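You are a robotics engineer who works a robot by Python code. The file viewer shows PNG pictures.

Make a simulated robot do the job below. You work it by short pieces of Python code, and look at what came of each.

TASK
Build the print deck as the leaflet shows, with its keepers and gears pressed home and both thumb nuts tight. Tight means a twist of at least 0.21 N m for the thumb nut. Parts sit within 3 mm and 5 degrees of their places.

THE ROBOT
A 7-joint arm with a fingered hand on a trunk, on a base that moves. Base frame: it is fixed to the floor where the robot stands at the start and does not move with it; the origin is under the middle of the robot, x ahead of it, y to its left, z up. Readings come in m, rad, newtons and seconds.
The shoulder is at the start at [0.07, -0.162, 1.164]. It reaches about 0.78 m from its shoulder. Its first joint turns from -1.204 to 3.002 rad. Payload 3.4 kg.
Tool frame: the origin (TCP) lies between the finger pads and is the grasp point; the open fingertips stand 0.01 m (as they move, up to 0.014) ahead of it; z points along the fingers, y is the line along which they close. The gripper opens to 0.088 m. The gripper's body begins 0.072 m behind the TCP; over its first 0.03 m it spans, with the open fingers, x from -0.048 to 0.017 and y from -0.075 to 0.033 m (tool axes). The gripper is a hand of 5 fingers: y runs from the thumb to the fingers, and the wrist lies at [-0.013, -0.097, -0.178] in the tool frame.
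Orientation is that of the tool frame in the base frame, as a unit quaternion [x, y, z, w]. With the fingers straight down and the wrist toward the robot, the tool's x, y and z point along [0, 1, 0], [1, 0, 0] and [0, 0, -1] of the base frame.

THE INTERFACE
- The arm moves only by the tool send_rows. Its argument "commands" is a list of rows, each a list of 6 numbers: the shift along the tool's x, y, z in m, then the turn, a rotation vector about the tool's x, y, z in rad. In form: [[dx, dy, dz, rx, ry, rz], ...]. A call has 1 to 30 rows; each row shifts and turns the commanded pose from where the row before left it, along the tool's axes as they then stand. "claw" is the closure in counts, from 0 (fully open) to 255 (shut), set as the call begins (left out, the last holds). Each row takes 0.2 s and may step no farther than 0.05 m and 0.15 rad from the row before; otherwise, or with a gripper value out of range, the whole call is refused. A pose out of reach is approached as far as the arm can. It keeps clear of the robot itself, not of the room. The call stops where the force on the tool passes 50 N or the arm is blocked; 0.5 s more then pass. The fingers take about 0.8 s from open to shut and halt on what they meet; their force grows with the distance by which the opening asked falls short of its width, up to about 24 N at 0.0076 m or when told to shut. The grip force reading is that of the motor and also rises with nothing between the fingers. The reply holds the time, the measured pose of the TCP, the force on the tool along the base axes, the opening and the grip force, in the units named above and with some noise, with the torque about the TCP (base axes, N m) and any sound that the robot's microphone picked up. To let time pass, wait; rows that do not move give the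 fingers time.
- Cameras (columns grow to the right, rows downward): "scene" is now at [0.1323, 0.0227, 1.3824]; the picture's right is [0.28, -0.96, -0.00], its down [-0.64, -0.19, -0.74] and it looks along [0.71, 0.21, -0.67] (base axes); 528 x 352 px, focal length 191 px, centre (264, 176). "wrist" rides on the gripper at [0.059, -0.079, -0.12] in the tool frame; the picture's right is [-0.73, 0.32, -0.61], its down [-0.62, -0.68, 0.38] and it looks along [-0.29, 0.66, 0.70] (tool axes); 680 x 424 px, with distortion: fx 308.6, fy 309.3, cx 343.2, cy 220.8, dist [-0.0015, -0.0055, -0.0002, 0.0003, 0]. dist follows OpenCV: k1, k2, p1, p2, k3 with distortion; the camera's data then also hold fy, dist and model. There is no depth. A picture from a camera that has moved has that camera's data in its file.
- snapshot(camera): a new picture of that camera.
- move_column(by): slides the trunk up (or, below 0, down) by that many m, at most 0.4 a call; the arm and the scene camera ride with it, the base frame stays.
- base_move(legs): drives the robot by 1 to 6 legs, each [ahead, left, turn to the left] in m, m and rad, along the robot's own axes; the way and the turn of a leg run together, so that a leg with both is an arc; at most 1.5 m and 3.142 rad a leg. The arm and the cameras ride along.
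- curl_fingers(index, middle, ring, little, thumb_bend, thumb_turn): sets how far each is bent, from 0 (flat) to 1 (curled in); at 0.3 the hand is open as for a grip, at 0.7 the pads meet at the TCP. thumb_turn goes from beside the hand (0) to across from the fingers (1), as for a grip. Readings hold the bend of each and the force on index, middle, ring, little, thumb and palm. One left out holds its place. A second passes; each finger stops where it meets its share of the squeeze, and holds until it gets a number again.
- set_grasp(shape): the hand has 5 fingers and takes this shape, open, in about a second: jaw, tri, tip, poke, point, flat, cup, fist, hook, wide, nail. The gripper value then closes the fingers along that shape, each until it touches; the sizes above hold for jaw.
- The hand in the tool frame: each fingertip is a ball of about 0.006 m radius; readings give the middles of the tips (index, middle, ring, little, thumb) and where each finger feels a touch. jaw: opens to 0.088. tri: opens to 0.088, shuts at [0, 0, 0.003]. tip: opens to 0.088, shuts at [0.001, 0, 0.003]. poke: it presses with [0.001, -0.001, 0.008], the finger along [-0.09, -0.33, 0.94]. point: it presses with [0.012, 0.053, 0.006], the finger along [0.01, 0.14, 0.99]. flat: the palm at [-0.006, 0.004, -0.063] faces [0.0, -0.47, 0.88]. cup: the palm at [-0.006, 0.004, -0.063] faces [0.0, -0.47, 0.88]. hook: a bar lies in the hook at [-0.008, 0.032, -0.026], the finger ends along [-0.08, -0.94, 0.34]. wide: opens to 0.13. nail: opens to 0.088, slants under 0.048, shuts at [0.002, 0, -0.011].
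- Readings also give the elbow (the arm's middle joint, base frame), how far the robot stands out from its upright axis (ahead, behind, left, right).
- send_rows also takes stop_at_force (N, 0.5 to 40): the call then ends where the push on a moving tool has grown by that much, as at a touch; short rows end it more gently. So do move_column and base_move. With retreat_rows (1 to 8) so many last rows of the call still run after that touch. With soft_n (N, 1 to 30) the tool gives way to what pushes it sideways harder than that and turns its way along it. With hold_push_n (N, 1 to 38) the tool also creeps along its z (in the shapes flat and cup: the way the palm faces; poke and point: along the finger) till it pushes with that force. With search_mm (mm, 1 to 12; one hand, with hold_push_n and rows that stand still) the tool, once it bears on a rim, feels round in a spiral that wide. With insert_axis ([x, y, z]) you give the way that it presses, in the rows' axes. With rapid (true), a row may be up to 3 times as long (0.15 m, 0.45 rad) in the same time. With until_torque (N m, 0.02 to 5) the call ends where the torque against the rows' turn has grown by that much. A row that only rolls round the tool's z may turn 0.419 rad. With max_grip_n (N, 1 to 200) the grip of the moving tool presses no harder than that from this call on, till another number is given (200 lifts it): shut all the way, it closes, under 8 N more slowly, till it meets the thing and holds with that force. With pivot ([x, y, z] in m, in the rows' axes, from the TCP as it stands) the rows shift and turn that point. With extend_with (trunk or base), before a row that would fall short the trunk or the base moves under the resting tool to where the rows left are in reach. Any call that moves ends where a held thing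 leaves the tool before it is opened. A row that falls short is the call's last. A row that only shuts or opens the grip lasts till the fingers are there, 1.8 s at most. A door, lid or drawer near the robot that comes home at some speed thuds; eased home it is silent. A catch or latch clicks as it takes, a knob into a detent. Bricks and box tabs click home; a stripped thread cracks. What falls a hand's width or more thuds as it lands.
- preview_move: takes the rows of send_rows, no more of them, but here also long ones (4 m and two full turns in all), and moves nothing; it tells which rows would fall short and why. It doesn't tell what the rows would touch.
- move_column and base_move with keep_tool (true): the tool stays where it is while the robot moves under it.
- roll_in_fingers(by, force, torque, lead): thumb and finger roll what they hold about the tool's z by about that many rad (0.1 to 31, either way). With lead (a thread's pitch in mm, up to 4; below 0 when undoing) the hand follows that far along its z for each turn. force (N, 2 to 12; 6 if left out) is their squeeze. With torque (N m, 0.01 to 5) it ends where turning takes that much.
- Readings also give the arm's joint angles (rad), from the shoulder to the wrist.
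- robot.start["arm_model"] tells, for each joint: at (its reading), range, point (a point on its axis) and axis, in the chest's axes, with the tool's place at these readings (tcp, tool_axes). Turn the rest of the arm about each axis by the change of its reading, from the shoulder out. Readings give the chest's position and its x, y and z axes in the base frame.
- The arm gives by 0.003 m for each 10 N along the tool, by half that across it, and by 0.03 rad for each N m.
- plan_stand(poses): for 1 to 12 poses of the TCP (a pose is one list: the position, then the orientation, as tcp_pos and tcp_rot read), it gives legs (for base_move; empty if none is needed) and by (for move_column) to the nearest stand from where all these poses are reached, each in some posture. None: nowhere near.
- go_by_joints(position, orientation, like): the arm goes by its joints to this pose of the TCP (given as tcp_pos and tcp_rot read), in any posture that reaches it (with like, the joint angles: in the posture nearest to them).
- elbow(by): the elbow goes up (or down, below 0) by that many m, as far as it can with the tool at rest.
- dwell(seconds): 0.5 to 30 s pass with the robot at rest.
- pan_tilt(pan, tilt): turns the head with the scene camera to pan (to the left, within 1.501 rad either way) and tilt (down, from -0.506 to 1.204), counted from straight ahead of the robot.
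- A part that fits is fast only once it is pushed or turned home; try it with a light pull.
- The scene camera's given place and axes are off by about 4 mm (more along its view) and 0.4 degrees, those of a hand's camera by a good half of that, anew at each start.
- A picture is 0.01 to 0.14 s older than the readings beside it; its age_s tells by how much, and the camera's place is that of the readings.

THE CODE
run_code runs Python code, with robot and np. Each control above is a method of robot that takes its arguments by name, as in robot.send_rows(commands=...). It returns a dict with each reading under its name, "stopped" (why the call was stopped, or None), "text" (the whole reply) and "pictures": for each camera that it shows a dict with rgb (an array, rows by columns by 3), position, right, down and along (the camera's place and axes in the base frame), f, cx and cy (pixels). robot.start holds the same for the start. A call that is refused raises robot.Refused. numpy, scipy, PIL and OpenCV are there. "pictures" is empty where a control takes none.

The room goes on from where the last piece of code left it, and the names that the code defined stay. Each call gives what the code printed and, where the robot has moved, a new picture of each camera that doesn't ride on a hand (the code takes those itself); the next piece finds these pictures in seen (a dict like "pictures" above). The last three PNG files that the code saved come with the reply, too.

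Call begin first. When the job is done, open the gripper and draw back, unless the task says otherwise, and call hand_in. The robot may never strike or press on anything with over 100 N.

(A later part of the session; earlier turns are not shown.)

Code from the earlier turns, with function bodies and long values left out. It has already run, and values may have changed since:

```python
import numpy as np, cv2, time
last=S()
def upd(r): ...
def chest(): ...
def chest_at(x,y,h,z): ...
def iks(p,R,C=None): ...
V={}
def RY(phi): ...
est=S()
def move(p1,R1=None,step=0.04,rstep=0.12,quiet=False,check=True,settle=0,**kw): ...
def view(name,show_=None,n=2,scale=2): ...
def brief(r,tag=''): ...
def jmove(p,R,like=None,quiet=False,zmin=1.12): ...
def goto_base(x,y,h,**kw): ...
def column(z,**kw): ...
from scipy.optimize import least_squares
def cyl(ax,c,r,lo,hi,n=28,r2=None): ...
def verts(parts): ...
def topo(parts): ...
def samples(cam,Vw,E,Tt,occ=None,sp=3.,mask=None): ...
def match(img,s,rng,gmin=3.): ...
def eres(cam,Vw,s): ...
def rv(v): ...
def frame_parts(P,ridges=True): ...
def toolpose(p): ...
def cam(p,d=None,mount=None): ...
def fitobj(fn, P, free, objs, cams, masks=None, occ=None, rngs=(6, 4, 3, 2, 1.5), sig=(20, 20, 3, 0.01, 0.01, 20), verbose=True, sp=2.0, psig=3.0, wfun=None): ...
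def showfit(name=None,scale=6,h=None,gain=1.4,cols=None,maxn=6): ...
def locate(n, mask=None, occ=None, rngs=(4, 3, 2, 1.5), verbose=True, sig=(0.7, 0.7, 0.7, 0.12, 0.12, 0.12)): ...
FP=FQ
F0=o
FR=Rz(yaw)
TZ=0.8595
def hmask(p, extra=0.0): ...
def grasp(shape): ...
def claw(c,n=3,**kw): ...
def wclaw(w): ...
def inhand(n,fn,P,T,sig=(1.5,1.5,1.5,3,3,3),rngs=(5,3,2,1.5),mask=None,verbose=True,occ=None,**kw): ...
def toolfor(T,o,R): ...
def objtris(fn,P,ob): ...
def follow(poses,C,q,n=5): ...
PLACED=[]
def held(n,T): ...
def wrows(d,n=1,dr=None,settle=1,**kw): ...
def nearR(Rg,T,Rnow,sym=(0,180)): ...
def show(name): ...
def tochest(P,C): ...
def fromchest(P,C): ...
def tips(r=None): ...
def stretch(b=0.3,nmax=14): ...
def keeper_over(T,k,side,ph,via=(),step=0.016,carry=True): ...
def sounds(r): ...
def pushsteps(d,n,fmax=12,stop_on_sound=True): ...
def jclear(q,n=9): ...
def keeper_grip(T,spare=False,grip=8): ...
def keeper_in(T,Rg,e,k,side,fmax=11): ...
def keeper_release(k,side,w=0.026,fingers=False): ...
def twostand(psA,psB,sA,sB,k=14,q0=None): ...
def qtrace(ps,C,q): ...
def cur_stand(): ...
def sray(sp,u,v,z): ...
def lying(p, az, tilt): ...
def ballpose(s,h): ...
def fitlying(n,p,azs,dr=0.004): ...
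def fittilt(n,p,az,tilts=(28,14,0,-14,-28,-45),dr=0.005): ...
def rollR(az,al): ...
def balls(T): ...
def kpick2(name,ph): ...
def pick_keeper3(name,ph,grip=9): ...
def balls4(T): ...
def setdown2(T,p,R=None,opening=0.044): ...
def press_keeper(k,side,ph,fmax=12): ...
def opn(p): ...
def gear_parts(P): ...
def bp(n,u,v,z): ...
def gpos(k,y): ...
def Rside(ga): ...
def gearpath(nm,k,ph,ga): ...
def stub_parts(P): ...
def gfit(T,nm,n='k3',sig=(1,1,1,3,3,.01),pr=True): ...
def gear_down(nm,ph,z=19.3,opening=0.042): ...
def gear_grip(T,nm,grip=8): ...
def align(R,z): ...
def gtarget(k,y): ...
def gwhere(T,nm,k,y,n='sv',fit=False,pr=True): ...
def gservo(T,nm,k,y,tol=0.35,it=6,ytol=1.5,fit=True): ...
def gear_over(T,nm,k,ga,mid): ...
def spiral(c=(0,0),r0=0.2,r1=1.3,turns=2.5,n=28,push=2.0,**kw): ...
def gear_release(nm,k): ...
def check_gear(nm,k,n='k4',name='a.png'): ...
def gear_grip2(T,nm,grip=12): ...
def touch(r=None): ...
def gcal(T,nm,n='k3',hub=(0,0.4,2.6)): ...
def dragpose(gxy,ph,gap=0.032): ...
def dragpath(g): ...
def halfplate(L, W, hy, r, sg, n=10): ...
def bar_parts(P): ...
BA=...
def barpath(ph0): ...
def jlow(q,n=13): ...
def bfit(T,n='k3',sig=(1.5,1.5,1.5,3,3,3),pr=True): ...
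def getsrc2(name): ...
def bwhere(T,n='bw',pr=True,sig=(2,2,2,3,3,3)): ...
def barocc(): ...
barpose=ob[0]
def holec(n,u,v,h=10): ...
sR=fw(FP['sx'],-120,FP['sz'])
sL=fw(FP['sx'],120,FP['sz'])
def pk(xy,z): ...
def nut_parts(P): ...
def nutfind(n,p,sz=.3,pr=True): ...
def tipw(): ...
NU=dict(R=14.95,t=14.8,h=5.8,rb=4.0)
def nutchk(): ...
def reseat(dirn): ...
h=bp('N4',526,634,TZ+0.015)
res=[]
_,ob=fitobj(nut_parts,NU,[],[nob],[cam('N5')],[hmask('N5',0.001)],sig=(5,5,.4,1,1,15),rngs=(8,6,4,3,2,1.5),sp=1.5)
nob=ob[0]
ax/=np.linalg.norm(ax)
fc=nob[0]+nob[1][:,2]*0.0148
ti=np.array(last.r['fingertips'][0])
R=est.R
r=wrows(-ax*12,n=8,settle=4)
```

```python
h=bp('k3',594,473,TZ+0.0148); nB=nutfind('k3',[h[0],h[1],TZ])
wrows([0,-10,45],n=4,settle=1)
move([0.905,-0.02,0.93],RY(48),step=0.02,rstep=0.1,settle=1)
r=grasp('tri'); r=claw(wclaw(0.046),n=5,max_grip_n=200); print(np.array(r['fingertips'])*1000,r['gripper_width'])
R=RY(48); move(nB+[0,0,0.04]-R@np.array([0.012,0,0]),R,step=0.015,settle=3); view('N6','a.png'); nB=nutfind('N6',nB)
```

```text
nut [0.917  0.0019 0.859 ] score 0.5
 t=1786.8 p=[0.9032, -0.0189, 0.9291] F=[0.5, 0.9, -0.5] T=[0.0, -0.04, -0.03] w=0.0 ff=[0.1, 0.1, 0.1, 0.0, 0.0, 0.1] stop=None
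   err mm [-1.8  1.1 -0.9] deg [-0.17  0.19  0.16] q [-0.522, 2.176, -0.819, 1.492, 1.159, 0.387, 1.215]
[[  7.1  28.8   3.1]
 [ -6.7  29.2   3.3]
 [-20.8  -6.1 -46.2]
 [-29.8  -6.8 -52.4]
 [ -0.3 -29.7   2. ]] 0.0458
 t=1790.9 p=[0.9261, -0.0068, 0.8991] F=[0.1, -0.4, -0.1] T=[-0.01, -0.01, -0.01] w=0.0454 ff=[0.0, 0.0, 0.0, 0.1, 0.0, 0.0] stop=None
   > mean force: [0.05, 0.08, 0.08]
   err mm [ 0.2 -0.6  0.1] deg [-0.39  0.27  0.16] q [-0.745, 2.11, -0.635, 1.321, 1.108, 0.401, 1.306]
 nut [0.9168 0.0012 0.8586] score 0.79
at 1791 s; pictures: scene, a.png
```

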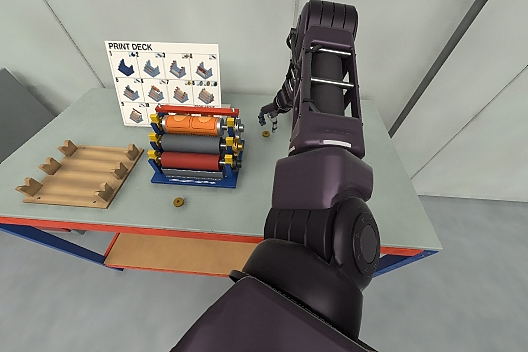

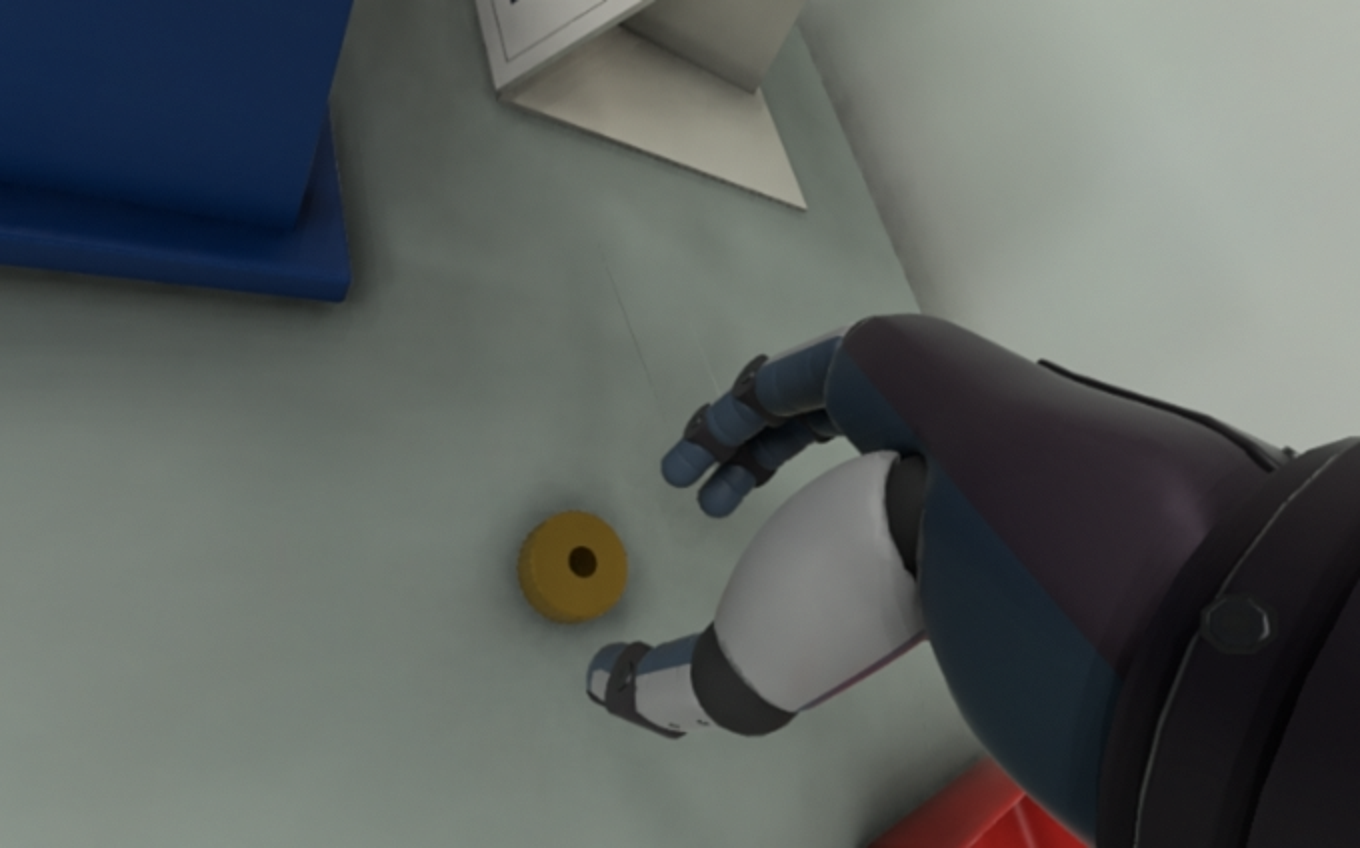

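```python
R=RY(48); move(np.r_[nB[:2],TZ+0.028],R,step=0.01,settle=3,quiet=True)
def nutrel(n='k3',sz=1.5):
    view(n); c=nutfind(n,nB,sz=sz,pr=False); P,R=toolpose(V[n]); t=R.T@(c-P)*1000; print(' nut',c,'in tool',t.round(1),'score',round(fitobj.score,2),last.r['contact_force']); return c,t
c,t=nutrel(); 
wrows(est.R@np.array([t[0],t[1]+0.2,0])+[0,0,-10],n=3,settle=3); c,t=nutrel(); showfit('a.png',scale=8)
```

```text
nut [0.9178 0.0015 0.8566] in tool [-0.4  1.2 30.4] score 0.83 [0.8, 0.2, -1.1]
 nut [0.9184 0.0017 0.8564] in tool [-0.2 -0.3 21. ] score 0.8 [0.9, -0.1, 0.2]
at 1793 s; pictures: scene, a.png
```

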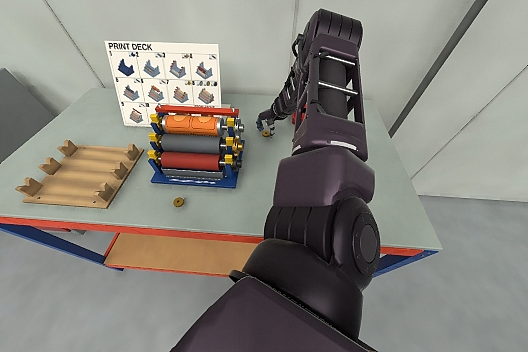

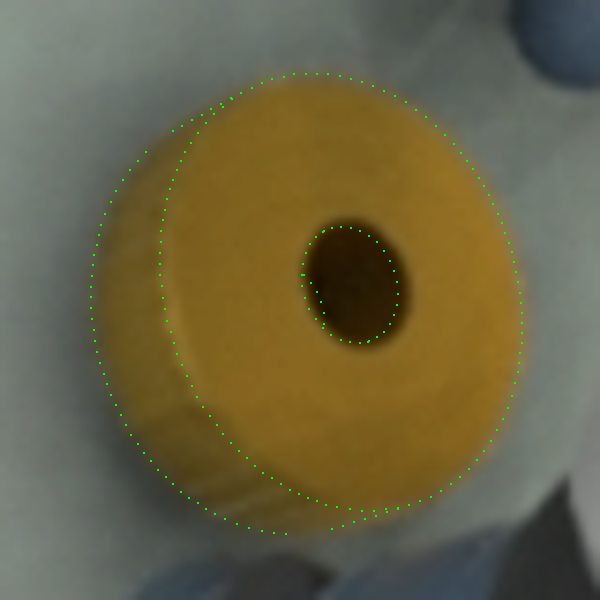

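```python
src='''
def nut_parts(P):
    c=(0,0); n=32; R,t,h,k=P['R'],P['t'],P['h'],P['c']
    return [opn(cyl('z',c,R-k,h,h+k,n=n,r2=R)),opn(cyl('z',c,R,h+k,t-k,n=n)),opn(cyl('z',c,R,t-k,t,n=n,r2=R-k)),opn(cyl('z',c,R-k,t,t+1e-4,n=n,r2=P['rb'])),opn(cyl('z',c,P['rb'],0,t,n=n)),opn(cyl('z',c,P['rc'],0,h,n=n)),opn(cyl('z',c,P['rc'],h,h+1e-4,n=n,r2=R-k))]
'''
open('h48.py','w').write(src); exec(src)
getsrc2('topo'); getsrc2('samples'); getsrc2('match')
view('N7')
names=['S1','S4','N2','N6','N7','B3']
cs=[cam(n) for n in names]; ms=[hmask(n,0.001) for n in names]
o=[(np.array(a),np.eye(3)) for a in ([0.9365,0.1339,TZ],[0.9365,0.1352,TZ],[0.9382,0.1355,TZ],[0.9165,0.0012,TZ],[0.9165,0.0015,TZ],[0.9387,0.1349,TZ])]
Q,ob=fitobj(nut_parts,dict(R=14.7,t=14.6,h=5.3,rb=4.1,c=0.7,rc=7.6),['R','t','h','rb'],o,cs,ms,sig=(1.5,1.5,.5,.01,.01,.01),pair=True,rngs=(4,3,2,1.5,1.5),sp=1.5)
print([o[0] for o in ob],fitobj.sd[:4]); showfit('a.png',scale=12)
```

```text
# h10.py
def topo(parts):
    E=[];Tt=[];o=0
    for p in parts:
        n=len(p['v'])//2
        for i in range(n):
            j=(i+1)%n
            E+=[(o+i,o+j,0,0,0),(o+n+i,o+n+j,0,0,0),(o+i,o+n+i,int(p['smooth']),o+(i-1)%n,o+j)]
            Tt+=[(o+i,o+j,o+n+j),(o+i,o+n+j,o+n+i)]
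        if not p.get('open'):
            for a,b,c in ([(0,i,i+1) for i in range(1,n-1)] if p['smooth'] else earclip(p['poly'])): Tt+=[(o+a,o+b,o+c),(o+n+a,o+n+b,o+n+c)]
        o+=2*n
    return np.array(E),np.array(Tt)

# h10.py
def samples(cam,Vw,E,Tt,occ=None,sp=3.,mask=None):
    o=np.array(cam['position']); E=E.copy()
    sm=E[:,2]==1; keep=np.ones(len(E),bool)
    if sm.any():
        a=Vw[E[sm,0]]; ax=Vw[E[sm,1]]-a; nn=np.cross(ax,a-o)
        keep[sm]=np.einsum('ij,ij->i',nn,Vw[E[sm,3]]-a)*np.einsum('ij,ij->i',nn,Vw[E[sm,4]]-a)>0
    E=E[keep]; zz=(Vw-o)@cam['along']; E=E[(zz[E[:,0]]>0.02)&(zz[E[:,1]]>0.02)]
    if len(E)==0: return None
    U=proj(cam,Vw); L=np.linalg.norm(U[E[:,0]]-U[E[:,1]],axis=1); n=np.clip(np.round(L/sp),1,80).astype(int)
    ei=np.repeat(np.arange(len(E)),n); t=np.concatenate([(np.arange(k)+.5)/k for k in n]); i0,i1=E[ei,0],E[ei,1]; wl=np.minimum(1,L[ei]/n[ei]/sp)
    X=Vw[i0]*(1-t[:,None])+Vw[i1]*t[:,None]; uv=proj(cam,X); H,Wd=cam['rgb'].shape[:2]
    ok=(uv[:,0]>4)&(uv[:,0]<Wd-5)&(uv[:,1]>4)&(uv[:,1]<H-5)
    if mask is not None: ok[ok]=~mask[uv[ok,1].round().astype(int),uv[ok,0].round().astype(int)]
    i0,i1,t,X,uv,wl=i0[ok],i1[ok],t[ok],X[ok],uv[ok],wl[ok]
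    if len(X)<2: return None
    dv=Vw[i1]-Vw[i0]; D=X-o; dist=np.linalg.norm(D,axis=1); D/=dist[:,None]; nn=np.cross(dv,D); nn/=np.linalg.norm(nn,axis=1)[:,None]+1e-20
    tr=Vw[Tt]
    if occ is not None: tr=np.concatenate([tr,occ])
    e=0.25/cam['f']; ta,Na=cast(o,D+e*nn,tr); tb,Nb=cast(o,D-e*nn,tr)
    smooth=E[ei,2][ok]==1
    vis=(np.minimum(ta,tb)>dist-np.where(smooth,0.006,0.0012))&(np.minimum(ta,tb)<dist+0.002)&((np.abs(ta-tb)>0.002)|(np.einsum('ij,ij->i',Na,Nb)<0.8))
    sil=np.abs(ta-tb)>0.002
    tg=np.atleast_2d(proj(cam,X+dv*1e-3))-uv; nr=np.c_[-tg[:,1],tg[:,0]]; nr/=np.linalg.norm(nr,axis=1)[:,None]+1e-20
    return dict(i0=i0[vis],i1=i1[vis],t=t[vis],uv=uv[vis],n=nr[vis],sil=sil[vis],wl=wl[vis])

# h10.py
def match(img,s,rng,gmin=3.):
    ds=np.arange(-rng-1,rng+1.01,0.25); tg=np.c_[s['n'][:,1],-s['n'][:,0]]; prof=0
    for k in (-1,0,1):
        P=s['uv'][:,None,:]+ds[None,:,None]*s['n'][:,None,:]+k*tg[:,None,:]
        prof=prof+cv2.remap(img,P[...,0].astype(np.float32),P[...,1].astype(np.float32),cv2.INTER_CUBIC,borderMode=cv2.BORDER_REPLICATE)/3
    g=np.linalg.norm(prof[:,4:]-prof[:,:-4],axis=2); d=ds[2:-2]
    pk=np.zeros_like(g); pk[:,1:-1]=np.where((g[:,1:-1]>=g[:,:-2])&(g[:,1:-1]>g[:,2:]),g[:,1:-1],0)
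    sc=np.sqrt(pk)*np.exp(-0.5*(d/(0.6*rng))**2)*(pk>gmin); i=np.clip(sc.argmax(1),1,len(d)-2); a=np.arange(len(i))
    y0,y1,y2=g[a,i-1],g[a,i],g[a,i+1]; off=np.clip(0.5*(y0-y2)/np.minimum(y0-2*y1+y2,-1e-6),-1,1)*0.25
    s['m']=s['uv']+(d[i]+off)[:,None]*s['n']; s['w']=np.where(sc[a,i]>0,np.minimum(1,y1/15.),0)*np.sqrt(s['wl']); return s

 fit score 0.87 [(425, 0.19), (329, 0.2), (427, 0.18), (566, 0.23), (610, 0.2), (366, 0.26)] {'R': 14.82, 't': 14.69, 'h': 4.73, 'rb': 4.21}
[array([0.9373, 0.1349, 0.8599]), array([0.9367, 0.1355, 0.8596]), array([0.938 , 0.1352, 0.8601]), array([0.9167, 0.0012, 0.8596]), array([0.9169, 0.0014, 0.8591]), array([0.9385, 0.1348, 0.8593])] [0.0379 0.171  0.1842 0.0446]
at 1793 s; pictures: a.png
```

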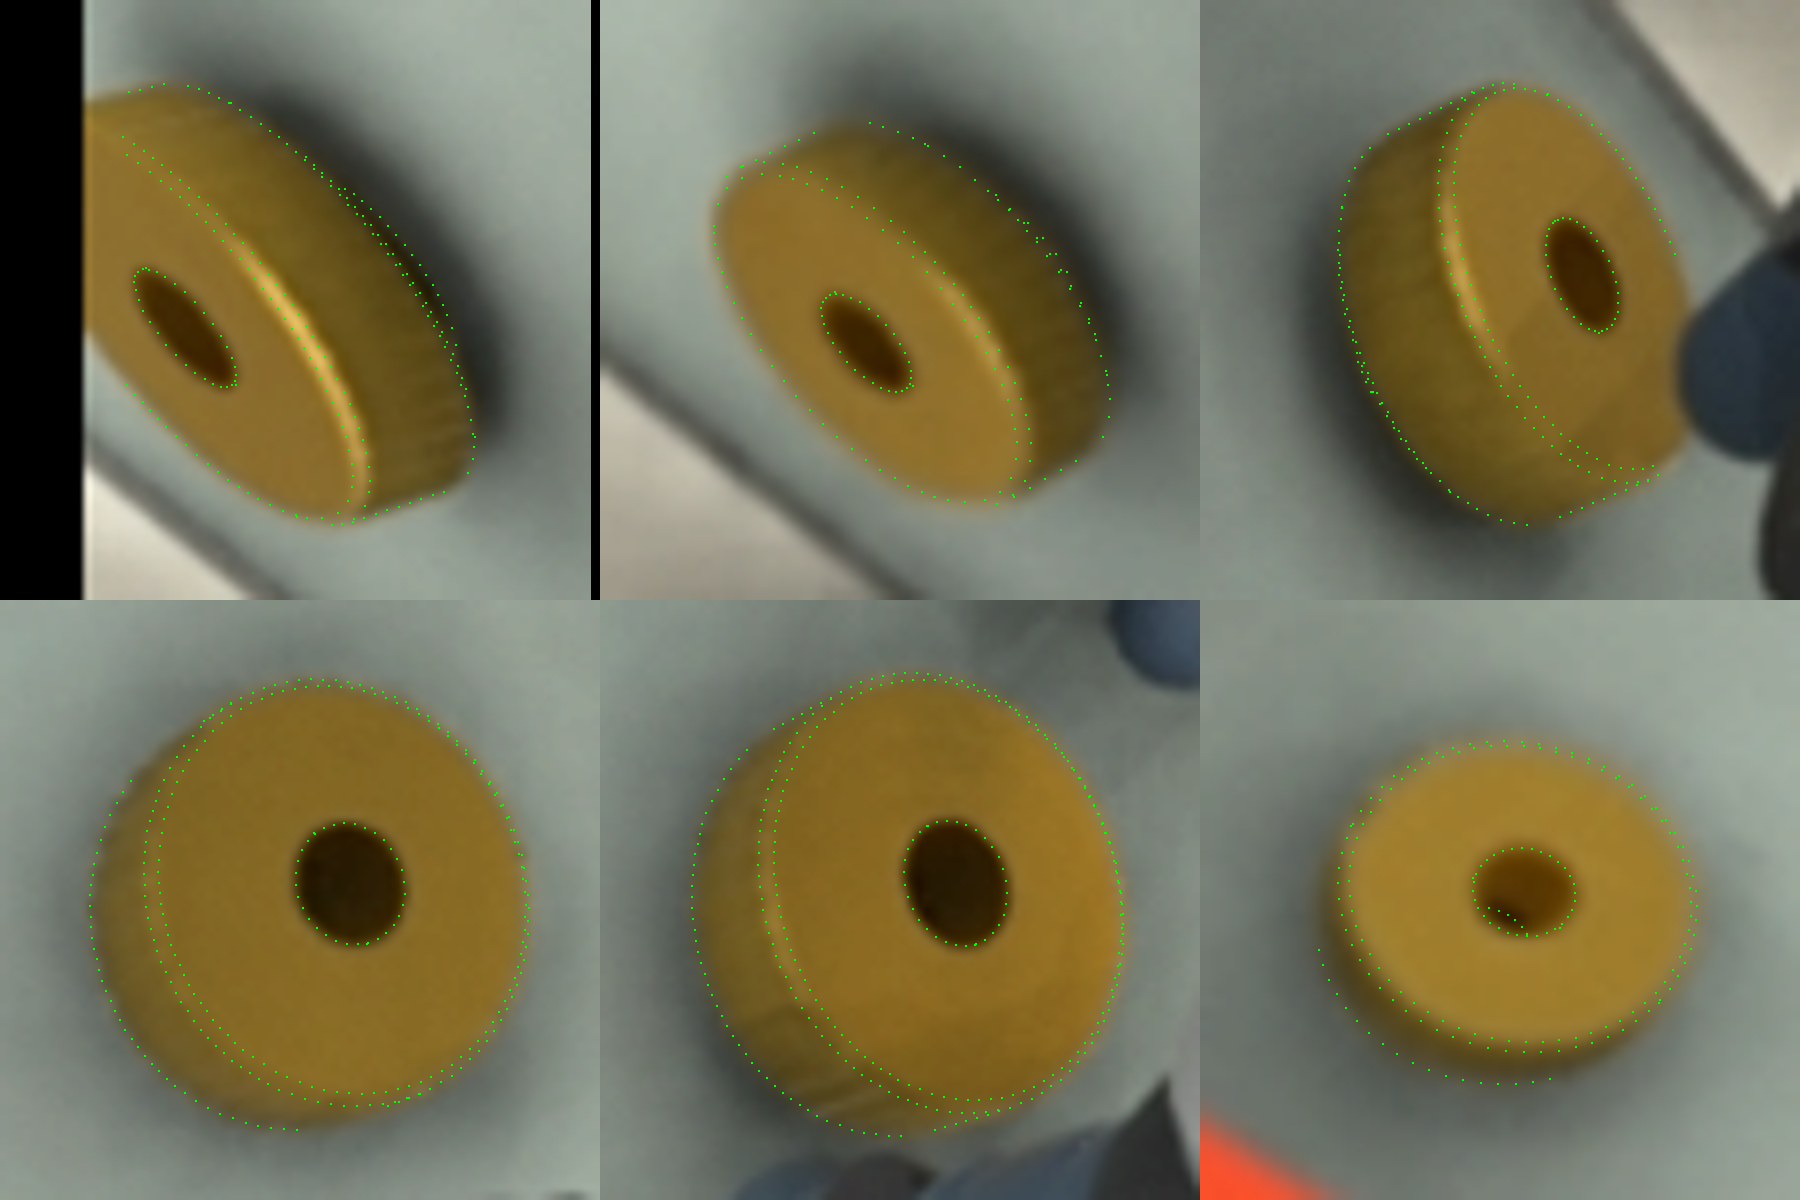

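```python
NU=Q; nB=np.array([0.9168,0.0013,TZ])
c,t=nutrel(sz=.5)
wrows(est.R@np.array([t[0],t[1]+0.2,t[2]-12.2]),n=3,settle=3); c,t=nutrel(sz=.5)
if np.abs(t[:2]).max()>0.8 or abs(t[2]-12.2)>0.7:
    wrows(est.R@np.array([t[0],t[1]+0.2,t[2]-12.2])*0.8,n=1,settle=3); c,t=nutrel(sz=.5)
r=claw(wclaw(0.036),n=3); c,t=nutrel(sz=.5); print(tips())
```

```text
nut [0.9169 0.0014 0.8591] in tool [ 0.7 -1.5 18.3] score 0.83 [0.9, -0.1, 0.2]
 nut [0.9167 0.0014 0.8598] in tool [ 0.4 -0.4 11.4] score 0.86 [0.0, 0.6, -0.7]
 nut [0.9167 0.0015 0.8599] in tool [ 0.4 -0.3 11.7] score 0.84 [0.0, -0.1, 0.9]
 nut [0.9178 0.0027 0.8598] in tool [ 0.4  1.2 11.8] score 0.83 [-0.6, -0.1, 0.8]
[[7.1, 23.9, 2.8], [-7.5, 24.0, 2.8], [-0.8, -24.1, 1.8]]
at 1797 s; pictures: scene
```

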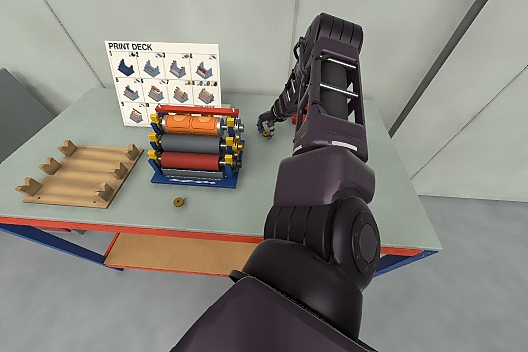

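```python
r=claw(255,n=6,max_grip_n=5); brief(r); print(tips())
def nfit(T,n='k3',sig=(1.5,1.5,1.5,4,4,.01),pr=True):
    view(n)
    for i in range(2): T=inhand(n,nut_parts,NU,T,sig=sig,mask=hmask(n,0.0008),verbose=False,rngs=(6,4,3,2,1.5) if i==0 else (2,1.5),sp=1.5)
    if pr: print(' nut',(T[0]*1000).round(1),'tilt',np.degrees(np.arcsin(T[1][:2,2])).round(1),'score',round(fitobj.score,2),last.r['finger forces'],last.r['gripper_width'])
    return T
T=(np.array([0,0,0.012]),np.diag([1.,-1,-1])); T=nfit(T); showfit('a.png',scale=8)
```

```text
t=1799.0 p=[0.9186, 0.0015, 0.871] F=[0.1, 0.2, 0.3] T=[-0.02, 0.03, -0.03] w=0.0258 ff=[1.9, 2.2, 0.0, 0.0, 3.8, 0.0] stop=None
   > mean force: [0.16, 0.0, -0.07]
   > touch: [[0.005, 0.0135, 0.0033], [-0.0057, 0.013, 0.0033], -, -, [0.0, -0.0157, 0.0014]]
[[8.1, 17.5, 3.2], [-6.9, 17.2, 3.2], [0.1, -19.3, 2.2]]
 nut [ 0.5  0.8 11.9] tilt [-0.5 -1.2] score 0.9 [1.9, 2.2, 0.0, 0.0, 3.8, 0.0] 0.0258
at 1799 s; pictures: scene, a.png
```

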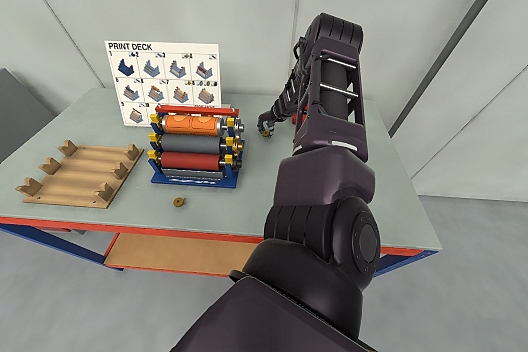

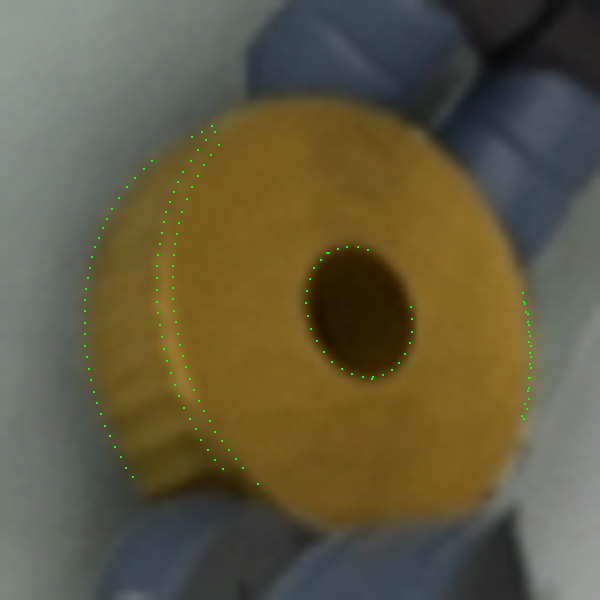

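```python
r=claw(255,n=3,max_grip_n=6.5); T=nfit(T)
wrows([0,0,6],n=2,settle=3); T=nfit(T); brief(last.r)
wrows([0,0,20],n=3,settle=3); T=nfit(T)
q=np.array(last.r['joint angles']); print(q)
psS=[(sR+[0,0,0.05],RY(55)),(sR+[0,0,0.012],RY(55)),(sR+[0,0,0.005],RY(0)),(sR+[0,0,0.0],RY(-45))]
cur=(0.2211,-0.1035,1.164)
for zc in (1.26,1.34,1.40):
  Cc=chest_at(*cur,zc)
  q1=follow([(est.p,est.R),(np.array([0.84,-0.03,1.09-(zc-1.181)]),RY(50))],chest_at(*cur,1.181),q)
  print(zc,q1[0],q1[1].round(2))
  for s in [(0.219,0.1,1.16),(0.217,0.2,1.16),(0.215,0.3,0.9),(0.217,0.2,0.9),(0.219,0.1,0.9),(0.222,0,1.16)]:
    CB=chest_at(*s,zc); ps=[(np.array([0.84,-0.03,1.09]),RY(50))]+[fromchest(tochest(P,CB),Cc) for P in psS]
    m,qq=follow(ps,Cc,q1[1]); print('   ',s,round(m,2),qq.round(2))
```

```text
nut [ 0.7  0.7 11.8] tilt [-0.4 -0.5] score 0.95 [2.7, 3.1, 0.1, 0.0, 5.5, 0.1] 0.0253
 nut [ 0.8  0.5 11.9] tilt [-0.8 -0.1] score 0.92 [2.6, 2.9, 0.0, 0.0, 5.5, 0.0] 0.0252
 t=1800.8 p=[0.9175, 0.0013, 0.8781] F=[-0.4, -0.4, -0.4] T=[0.0, -0.01, 0.0] w=0.0252 ff=[2.6, 2.9, 0.0, 0.0, 5.5, 0.0] stop=None
   > mean force: [0.16, -0.07, -0.56]
   > touch: [[0.0056, 0.0143, 0.0031], [-0.0061, 0.013, 0.0034], -, -, [0.0007, -0.0152, 0.002]]
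 nut [ 0.6  0.8 12.3] tilt [-0.7 -0.3] score 0.93 [2.8, 2.9, 0.0, 0.0, 5.5, 0.0] 0.0252
[-0.679  2.096 -0.621  1.386  1.122  0.319  1.25 ]
1.26 0.14690830226878804 [-0.19  2.42 -1.05  1.84  1.15  0.37  1.17]
    (0.219, 0.1, 1.16) 0.03 [ 0.52  1.92 -1.01  1.92  1.13 -1.38  2.22]
    (0.217, 0.2, 1.16) 0.03 [-0.79  2.51 -1.16  1.92  2.83  0.11  1.18]
    (0.215, 0.3, 0.9) 0.15 [ 0.68  1.99 -1.24  1.84  1.05 -1.11  1.9 ]
    (0.217, 0.2, 0.9) 0.03 [ 0.38  1.82 -0.78  1.91  1.05 -1.38  2.06]
    (0.219, 0.1, 0.9) 0.03 [-0.62  1.97  0.15  1.85  1.21 -1.38  2.27]
    (0.222, 0, 1.16) 0.03 [-0.41  1.96 -0.13  1.8   1.31 -1.38  2.36]
1.34 0.4656726063121259 [ 0.03  2.1  -1.05  1.81  1.25  0.08  0.83]
    (0.219, 0.1, 1.16) -1 [-1.12  2.54 -0.85  1.85  2.83  0.29  1.22]
    (0.217, 0.2, 1.16) 0.03 [-1.12  2.41 -0.97  1.83  2.83  0.24  1.35]
    (0.215, 0.3, 0.9) 0.03 [-1.12  2.47 -0.88  1.75  2.83  0.24  1.19]
    (0.217, 0.2, 0.9) 0.06 [ 1.07  1.64 -1.57  1.82  0.85 -1.36  2.11]
    (0.219, 0.1, 0.9) 0.03 [ 1.96  1.28 -2.53  1.76  1.02 -1.37  2.34]
    (0.222, 0, 1.16) -1 [ 1.09  1.57 -1.57  1.8   0.85 -1.38  2.13]
1.4 0.46963 [ 0.49  1.86 -1.34  1.74  1.11 -0.11  0.75]
    (0.219, 0.1, 1.16) -1 [-1.12  2.35 -0.75  1.82  2.83  0.48  0.86]
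    (0.217, 0.2, 1.16) -1 [-1.12  2.2  -0.86  1.75  2.83  0.43  0.99]
    (0.215, 0.3, 0.9) -1 [-1.12  2.23 -0.74  1.66  2.83  0.41  0.78]
    (0.217, 0.2, 0.9) -1 [-1.12  2.38 -0.64  1.78  2.83  0.5   0.65]
    (0.219, 0.1, 0.9) 0.03 [ 1.27  1.29 -1.87  1.64  0.86 -1.38  2.32]
    (0.222, 0, 1.16) 0.03 [ 1.32  1.37 -1.96  1.59  0.98 -1.38  2.42]
at 1802 s; pictures: scene
```

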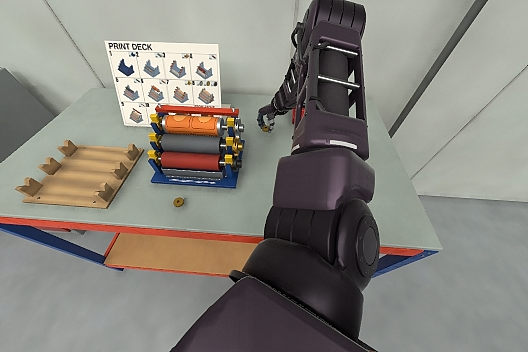

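```python
move([0.87,-0.03,0.935],RY(50),step=0.012,settle=1); T=nfit(T)
column(1.34,stop_at_force=15); T=nfit(T)
print(last.r['joint angles'],last.r['elbow'])
qs,el,m=iks(est.p,est.R); ok=(qs[:,1]>0)&(np.abs(qs[:,4])<2.2)&(qs[:,2]<0.3)&(qs[:,6]>0)
for a,b,c in list(zip(qs[ok],el[ok],m[ok]))[::2]:
    CB=chest_at(0.215,0.3,0.9,1.34); Cc=chest(); ps=[(est.p,est.R)]+[fromchest(tochest(P,CB),Cc) for P in psS]
    mm,qq=follow(ps,Cc,a); print(a.round(2),b.round(3),round(c,2),'->',round(mm,2),qq.round(2))
```

```text
t=1804.0 p=[0.8716, -0.0313, 0.9362] F=[0.0, -0.4, -0.9] T=[0.02, 0.0, 0.01] w=0.0252 ff=[2.7, 3.0, 0.0, 0.1, 5.5, 0.1] stop=None
   > touch: [[0.0063, 0.0138, 0.0036], [-0.0058, 0.0136, 0.0026], -, -, [0.0015, -0.0152, 0.0017]]
   err mm [ 1.6 -1.3  1.2] deg [ 0.22 -0.08  0.01] q [-0.293, 2.173, -0.935, 1.667, 1.222, 0.307, 1.016]
 nut [ 0.6  0.7 12.3] tilt [-0.5  0. ] score 0.95 [2.7, 3.0, 0.0, 0.1, 5.5, 0.1] 0.0252
column [0.221, -0.1056, 1.3369] [0.8711, -0.0309, 1.0957] None
 nut [ 0.4  0.6 12.2] tilt [ 0.6 -0.3] score 0.95 [2.8, 3.4, 0.0, 0.1, 5.9, 0.0] 0.0252
[-0.297, 2.182, -0.939, 1.67, 1.223, 0.314, 1.018] [0.665, -0.1542, 1.4827]
[ 0.78  1.92 -1.32  1.67  1.8  -0.4   0.01] [ 0.65  -0.273  1.398] 0.64 -> 0.03 [-1.12  2.47 -0.88  1.75  2.83  0.24  1.19]
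[ 1.13  1.91 -1.53  1.67  1.65 -0.54  0.05] [ 0.646 -0.287  1.368] 0.66 -> 0.03 [-1.12  2.47 -0.88  1.75  2.83  0.24  1.19]
[ 1.49  1.91 -1.74  1.67  1.54 -0.67  0.06] [ 0.641 -0.297  1.337] 0.65 -> 0.22 [ 1.48  1.87 -1.98  1.75  0.8  -1.19  1.89]
[ 1.82  1.94 -1.92  1.67  1.44 -0.81  0.04] [ 0.636 -0.3    1.305] 0.6 -> 0.09 [ 1.92  1.95 -2.22  1.75  0.71 -1.33  1.74]
[ 2.1   1.99 -2.05  1.67  1.36 -0.95  0.01] [ 0.631 -0.298  1.272] 0.47 -> 0.03 [ 2.06  2.   -2.28  1.75  0.67 -1.38  1.67]
[-1.    2.51 -1.07  1.67  1.81  0.99  0.97] [0.663 0.001 1.451] 0.05 -> 0.03 [-1.12  2.47 -0.88  1.75  2.83  0.24  1.19]
[-0.87  2.45 -1.02  1.67  1.73  0.86  0.94] [ 0.665 -0.027  1.468] 0.11 -> 0.03 [-1.12  2.47 -0.88  1.75  2.83  0.24  1.19]
[-0.74  2.39 -0.98  1.67  1.64  0.72  0.92] [ 0.667 -0.058  1.48 ] 0.18 -> 0.03 [-1.12  2.47 -0.88  1.75  2.83  0.24  1.19]
[-0.6   2.32 -0.96  1.67  1.53  0.58  0.91] [ 0.667 -0.09   1.486] 0.24 -> 0.03 [-1.12  2.47 -0.88  1.75  2.83  0.24  1.19]
[-0.45  2.25 -0.94  1.67  1.4   0.45  0.94] [ 0.667 -0.123  1.487] 0.31 -> 0.03 [-1.12  2.47 -0.88  1.75  2.83  0.24  1.19]
[-0.29  2.18 -0.94  1.67  1.2   0.31  1.04] [ 0.665 -0.156  1.482] 0.38 -> 0.03 [-1.12  2.47 -0.88  1.75  2.83  0.24  1.19]
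[-0.11  2.11 -0.96  1.67  0.81  0.19  1.34] [ 0.663 -0.187  1.472] 0.45 -> 0.25 [ 1.37  1.86 -1.91  1.75  0.82 -1.17  1.92]
[ 0.09  2.05 -1.01  1.67 -0.09  0.14  2.14] [ 0.66  -0.216  1.456] 0.52 -> 0.52 [ 0.08  1.9  -1.03  1.75  0.94 -0.83  2.24]
[ 0.33  1.99 -1.1   1.67 -0.89  0.21  2.85] [ 0.657 -0.242  1.436] 0.16 -> 0.15 [-0.73  2.21 -0.79  1.75  0.81 -0.39  2.85]
[ 2.79  2.22 -2.21  1.67 -2.09  1.4   2.97] [ 0.617 -0.248  1.171] 0.01 -> -1 [ 2.77  2.48 -1.98  1.65 -2.35  1.38  2.97]
at 1814 s; pictures: scene
```

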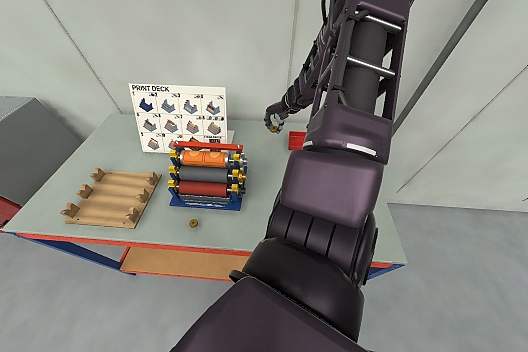

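```python
goto_base(0.215,-0.10,0.9,stop_at_force=15)
b=last.r['robot x, y, heading']
move([0.839,0.099-0.3+b[1],1.09],RY(55),step=0.015,rstep=0.06,settle=1); T=nfit(T)
print(last.r['joint angles'],last.r['elbow'])
qs,el,m=iks(est.p,est.R); ok=(qs[:,1]>0)&(np.abs(qs[:,4])<2.2)&(qs[:,2]<0.3)&(qs[:,6]>0)
for a,b_,c in list(zip(qs[ok],el[ok],m[ok]))[::2]:
    CB=chest_at(0.215,0.3,0.9,1.34); Cc=chest(); ps=[(est.p,est.R)]+[fromchest(tochest(P,CB),Cc) for P in psS]
    mm,qq=follow(ps,Cc,a); print(a.round(2),b_.round(3),round(c,2),'->',round(mm,2),qq.round(2))
```

```text
base [0.2117, -0.1033, 0.888] [0.8624, -0.2041, 1.0945] None
 t=1819.5 p=[0.8377, -0.3025, 1.0894] F=[-0.4, -0.6, 0.1] T=[-0.01, 0.02, -0.01] w=0.0252 ff=[2.7, 3.3, 0.0, 0.0, 5.7, 0.0] stop=None
   > touch: [[0.0063, 0.0145, 0.0029], [-0.0062, 0.0133, 0.0032], -, -, [0.0007, -0.0151, 0.0023]]
   err mm [-1.3  1.8 -0.6] deg [-0.33  0.1   0.2 ] q [-0.295, 2.075, -1.251, 1.372, 0.922, 0.862, 0.967]
 nut [ 0.5  0.7 12. ] tilt [ 0.6 -0.7] score 0.95 [2.7, 3.3, 0.0, 0.0, 5.7, 0.0] 0.0252
[-0.295, 2.075, -1.251, 1.372, 0.922, 0.862, 0.967] [0.6287, -0.2882, 1.4542]
[-1.1   2.23 -1.24  1.36  1.61  1.38  0.79] [ 0.683 -0.193  1.403] 0.03 -> 0.03 [-1.12  2.47 -0.88  1.75  2.83  0.24  1.19]
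[-0.94  2.2  -1.22  1.36  1.48  1.26  0.8 ] [ 0.675 -0.212  1.421] 0.15 -> 0.03 [-1.12  2.47 -0.88  1.75  2.83  0.24  1.19]
[-0.78  2.16 -1.21  1.36  1.34  1.15  0.82] [ 0.665 -0.233  1.435] 0.27 -> 0.03 [-1.12  2.47 -0.88  1.75  2.83  0.24  1.19]
[-0.6   2.13 -1.22  1.36  1.19  1.04  0.86] [ 0.654 -0.255  1.445] 0.38 -> 0.03 [-1.12  2.47 -0.88  1.75  2.83  0.24  1.19]
[-0.42  2.09 -1.24  1.36  1.03  0.93  0.92] [ 0.641 -0.279  1.451] 0.47 -> 0.03 [-1.12  2.47 -0.88  1.75  2.83  0.24  1.19]
[-0.22  2.06 -1.27  1.36  0.84  0.83  1.01] [ 0.627 -0.302  1.451] 0.51 -> 0.03 [-1.12  2.47 -0.88  1.75  2.83  0.24  1.19]
[-0.    2.03 -1.31  1.36  0.63  0.76  1.13] [ 0.613 -0.325  1.448] 0.53 -> 0.25 [ 1.38  1.86 -1.91  1.75  0.81 -1.17  1.91]
[ 0.22  2.01 -1.37  1.36  0.38  0.7   1.29] [ 0.599 -0.347  1.439] 0.56 -> 0.31 [ 1.13  1.84 -1.74  1.75  0.85 -1.11  1.97]
[ 0.46  1.99 -1.45  1.36  0.11  0.67  1.47] [ 0.586 -0.366  1.427] 0.57 -> 0.42 [ 0.65  1.84 -1.4   1.75  0.89 -1.    2.08]
[ 0.71  1.99 -1.53  1.36 -0.16  0.67  1.66] [ 0.573 -0.384  1.41 ] 0.58 -> 0.58 [ 0.09  1.9  -1.04  1.75  0.94 -0.83  2.24]
[ 0.96  1.99 -1.62  1.36 -0.43  0.71  1.84] [ 0.561 -0.398  1.39 ] 0.58 -> 0.44 [-0.48  2.08 -0.8   1.75  0.93 -0.56  2.55]
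[ 1.21  2.   -1.71  1.36 -0.67  0.77  1.99] [ 0.551 -0.408  1.367] 0.57 -> 0.04 [-0.78  2.25 -0.79  1.75  0.75 -0.35  2.96]
[ 1.45  2.01 -1.78  1.36 -0.88  0.85  2.1 ] [ 0.543 -0.415  1.343] 0.55 -> 0.03 [-0.79  2.25 -0.79  1.75  0.74 -0.35  2.97]
[ 1.67  2.04 -1.84  1.36 -1.06  0.95  2.19] [ 0.537 -0.418  1.316] 0.47 -> 0.03 [-0.79  2.25 -0.79  1.75  0.74 -0.35  2.97]
[ 1.88  2.07 -1.88  1.36 -1.22  1.06  2.25] [ 0.533 -0.417  1.289] 0.36 -> 0.03 [-0.79  2.25 -0.79  1.75  0.74 -0.35  2.97]
[ 2.07  2.1  -1.91  1.36 -1.37  1.17  2.28] [ 0.532 -0.412  1.263] 0.24 -> -1 [ 2.77  2.48 -1.98  1.65 -2.35  1.38  2.97]
[ 2.26  2.13 -1.93  1.36 -1.5   1.29  2.3 ] [ 0.533 -0.403  1.237] 0.13 -> -1 [ 2.77  2.48 -1.98  1.65 -2.35  1.38  2.97]
[ 2.43  2.17 -1.93  1.36 -1.63  1.4   2.3 ] [ 0.536 -0.39   1.214] 0.01 -> -1 [ 2.77  2.48 -1.98  1.65 -2.35  1.38  2.97]
at 1820 s; pictures: scene
```

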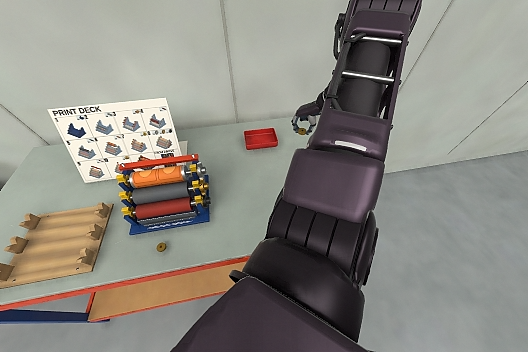

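```python
jmove(est.p,RY(55),like=[0.71,1.99,-1.53,1.36,-0.16,0.67,1.66]); T=nfit(T)
goto_base(0.213,0.29,0.9,stop_at_force=15); T=nfit(T); view('k3','a.png'); print(last.r['joint angles'])
```

```text
jmove t=1821.7 p=[0.8383, -0.304, 1.0892] F=[0.7, -0.3, -1.3] T=[0.02, -0.01, 0.03] w=0.0245 ff=[3.0, 3.5, 0.0, 0.1, 6.0, 0.0] stop=None
   > touch: [[0.0063, 0.0147, 0.0029], [-0.0059, 0.0133, 0.0036], -, -, [-0.0005, -0.0148, 0.0024]]
   q [0.665, 1.986, -1.525, 1.367, -0.108, 0.66, 1.621] want [ 0.71  1.99 -1.53  1.36 -0.16  0.67  1.66]
 nut [ 0.5  0.7 12.1] tilt [ 0.9 -0.6] score 0.95 [3.0, 3.5, 0.0, 0.1, 6.0, 0.0] 0.0245
base [0.2204, 0.3023, 0.883] [0.8446, 0.0949, 1.0885] None
 nut [ 0.5  0.7 12.3] tilt [-0.1  0.1] score 0.94 [3.1, 3.0, 0.0, 0.0, 5.3, 0.1] 0.0245
[0.665, 1.988, -1.525, 1.367, -0.106, 0.661, 1.62]
at 1830 s; pictures: scene, a.png
```

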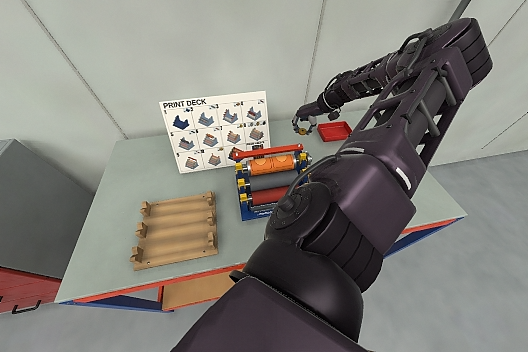

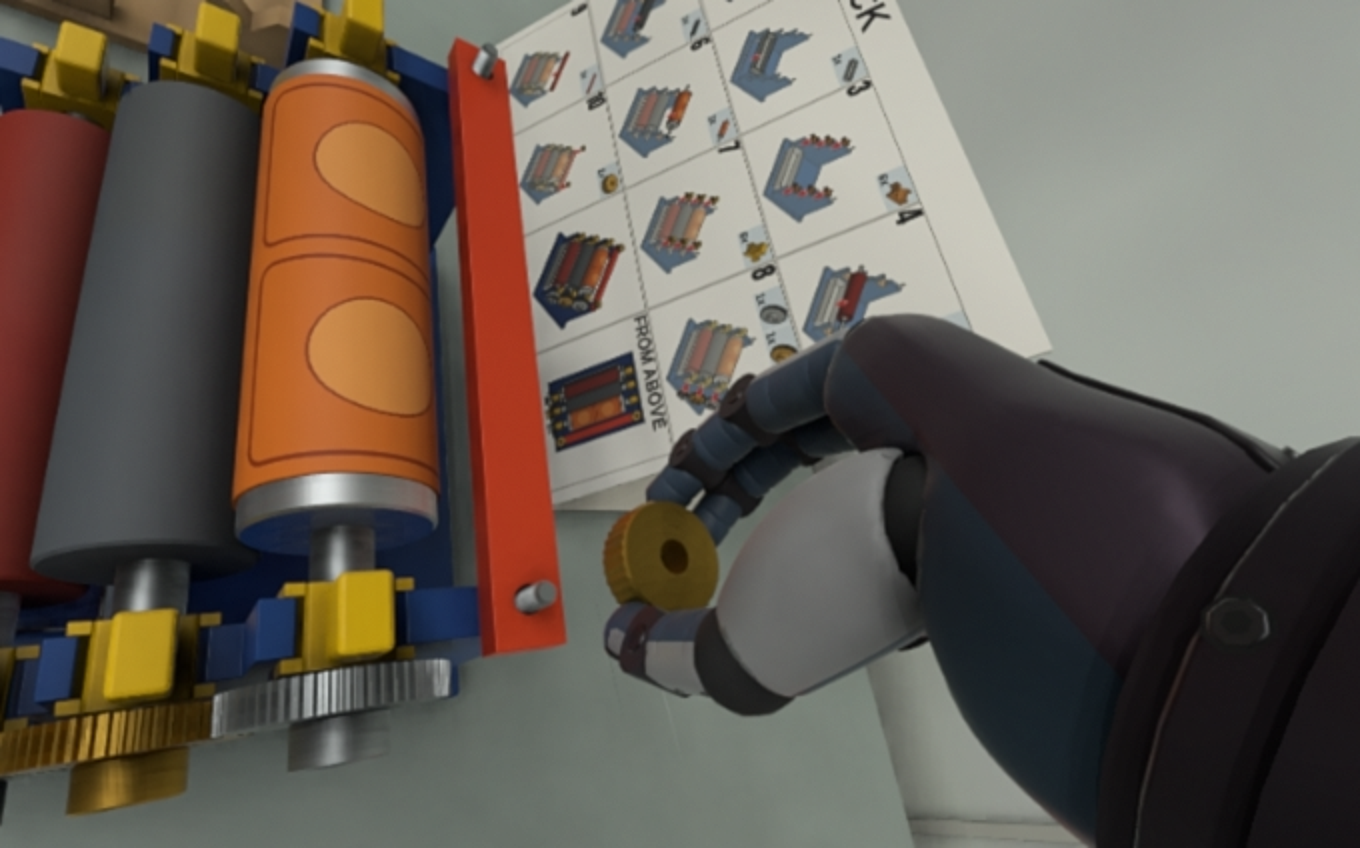

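```python
src='''
def stud_parts(P):
    c=(0,0); n=24
    return [opn(cyl('z',c,P['r'],-11.6,-P['c'],n=n)),cyl('z',c,P['r'],-P['c'],0,n=n,r2=P['r']-P['c'])]
def locate2(n,mask=None,extra=None,rngs=(4,3,2,1.5),sig=(1,1,1,.15,.15,.15),pr=False):
    p=V[n]; pa=frame_parts(FP,ridges=False)[:3]; pb=bar_parts(BA); E,Tt=topo(pa+pb)
    Vw=np.vstack([verts(pa)@FR.T+F0,verts(pb)@barpose[1].T+barpose[0]]); d=np.zeros(6); p['tp']=toolpose(p); sig=np.array(sig)
    L=[objtris(*a) for a in PLACED if a[0] is not bar_parts]+[objtris(stud_parts,ST,(s,np.eye(3))) for s in (sL,sR)]+([extra] if extra is not None else []); occ=np.concatenate(L)
    for rng in rngs:
        c=cam(p,d); s=samples(c,Vw,E,Tt,sp=3,mask=mask,occ=occ); s=match(c['pre'],s,rng)
        def f(d):
            r=eres(cam(p,d),Vw,s); sc=0.3*rng; r=np.sign(r)*sc*np.sqrt(np.log1p((r/sc)**2)); return np.r_[r*s['w']*0.7,d/sig]
        d=least_squares(f,d,max_nfev=8).x
    r=eres(cam(p,d),Vw,s); P,R=p['tp']; p['tp']=(P+d[:3]/1000,rv(np.radians(d[3:]))@R); c=cam(p); locate.s=samples(c,Vw,E,Tt,sp=3,mask=mask,occ=occ); locate.d=d
    if pr: print(' locate',n,d.round(2),'n',int((s['w']>.3).sum()),'med',np.median(np.abs(r[s['w']>.3])).round(2))
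    return c
'''
open('h49.py','w').write(src); exec(src); ST=dict(r=3.9,c=0.5)
view('R1')
p,R=toolfor(T,sR+[0,0,0.018],nearR(np.eye(3),T,est.R) if False else est.R@T[1]); 
move(sR+[0,0,0.018]-RY(55)@T[0],RY(55),step=0.01,settle=3); T=nfit(T,'R2')
cs=[];ms=[]
for n in ('B2','B3','R1','R2'):
    m=hmask(n,0.001); ex=objtris(nut_parts,NU,held(n,T)) if n[0]=='R' else None
    cs.append(locate2(n,m,extra=ex,pr=True)); ms.append(m)
Q,ob=fitobj(stud_parts,ST,['r'],[(sR,np.eye(3))],cs,ms,sig=(1,1,1,.01,.01,.01),rngs=(3,2,1.5,1.5),sp=1.2,occ=objtris(bar_parts,BA,barpose))
print(FR.T@(ob[0][0]-sR)*1000,fitobj.sd); showfit('a.png',scale=16,h=18)
```

```text
t=1832.2 p=[0.8368, 0.0968, 1.0649] F=[-0.3, -1.0, -0.3] T=[0.0, 0.01, 0.02] w=0.0244 ff=[2.8, 3.5, 0.1, 0.0, 5.6, 0.0] stop=None
   > mean force: [0.07, 0.02, -1.01]
   > touch: [[0.0045, 0.0143, 0.0024], [-0.0063, 0.0136, 0.0022], -, -, [0.0, -0.0153, 0.0022]]
   err mm [-2.2 -1.1  1.2] deg [-0.11  0.03 -0.17] q [0.71, 1.95, -1.602, 1.375, -0.068, 0.616, 1.555]
 nut [ 0.1  0.8 12.3] tilt [-0.2  0. ] score 0.94 [2.8, 3.5, 0.1, 0.0, 5.6, 0.0] 0.0244
 locate B2 [-0.18 -0.   -0.    0.02  0.07 -0.04] n 419 med 0.15
 locate B3 [ 0.35  0.59 -0.92 -0.02 -0.03  0.04] n 242 med 0.35
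 locate R1 [-0.22 -0.34  1.06 -0.02  0.1   0.02] n 644 med 0.2
 locate R2 [ 0.57 -0.35  0.23 -0.01  0.02  0.06] n 568 med 0.24
 fit score 0.7 [(98, 0.4), (150, 0.34), (95, 0.36), (110, 0.62)] {'r': 3.93}
[ 0.4476 -0.0603 -0.356 ] [0.044  0.1318 0.0564 0.2607 0.01   0.01   0.01  ]
at 1832 s; pictures: scene, a.png
```

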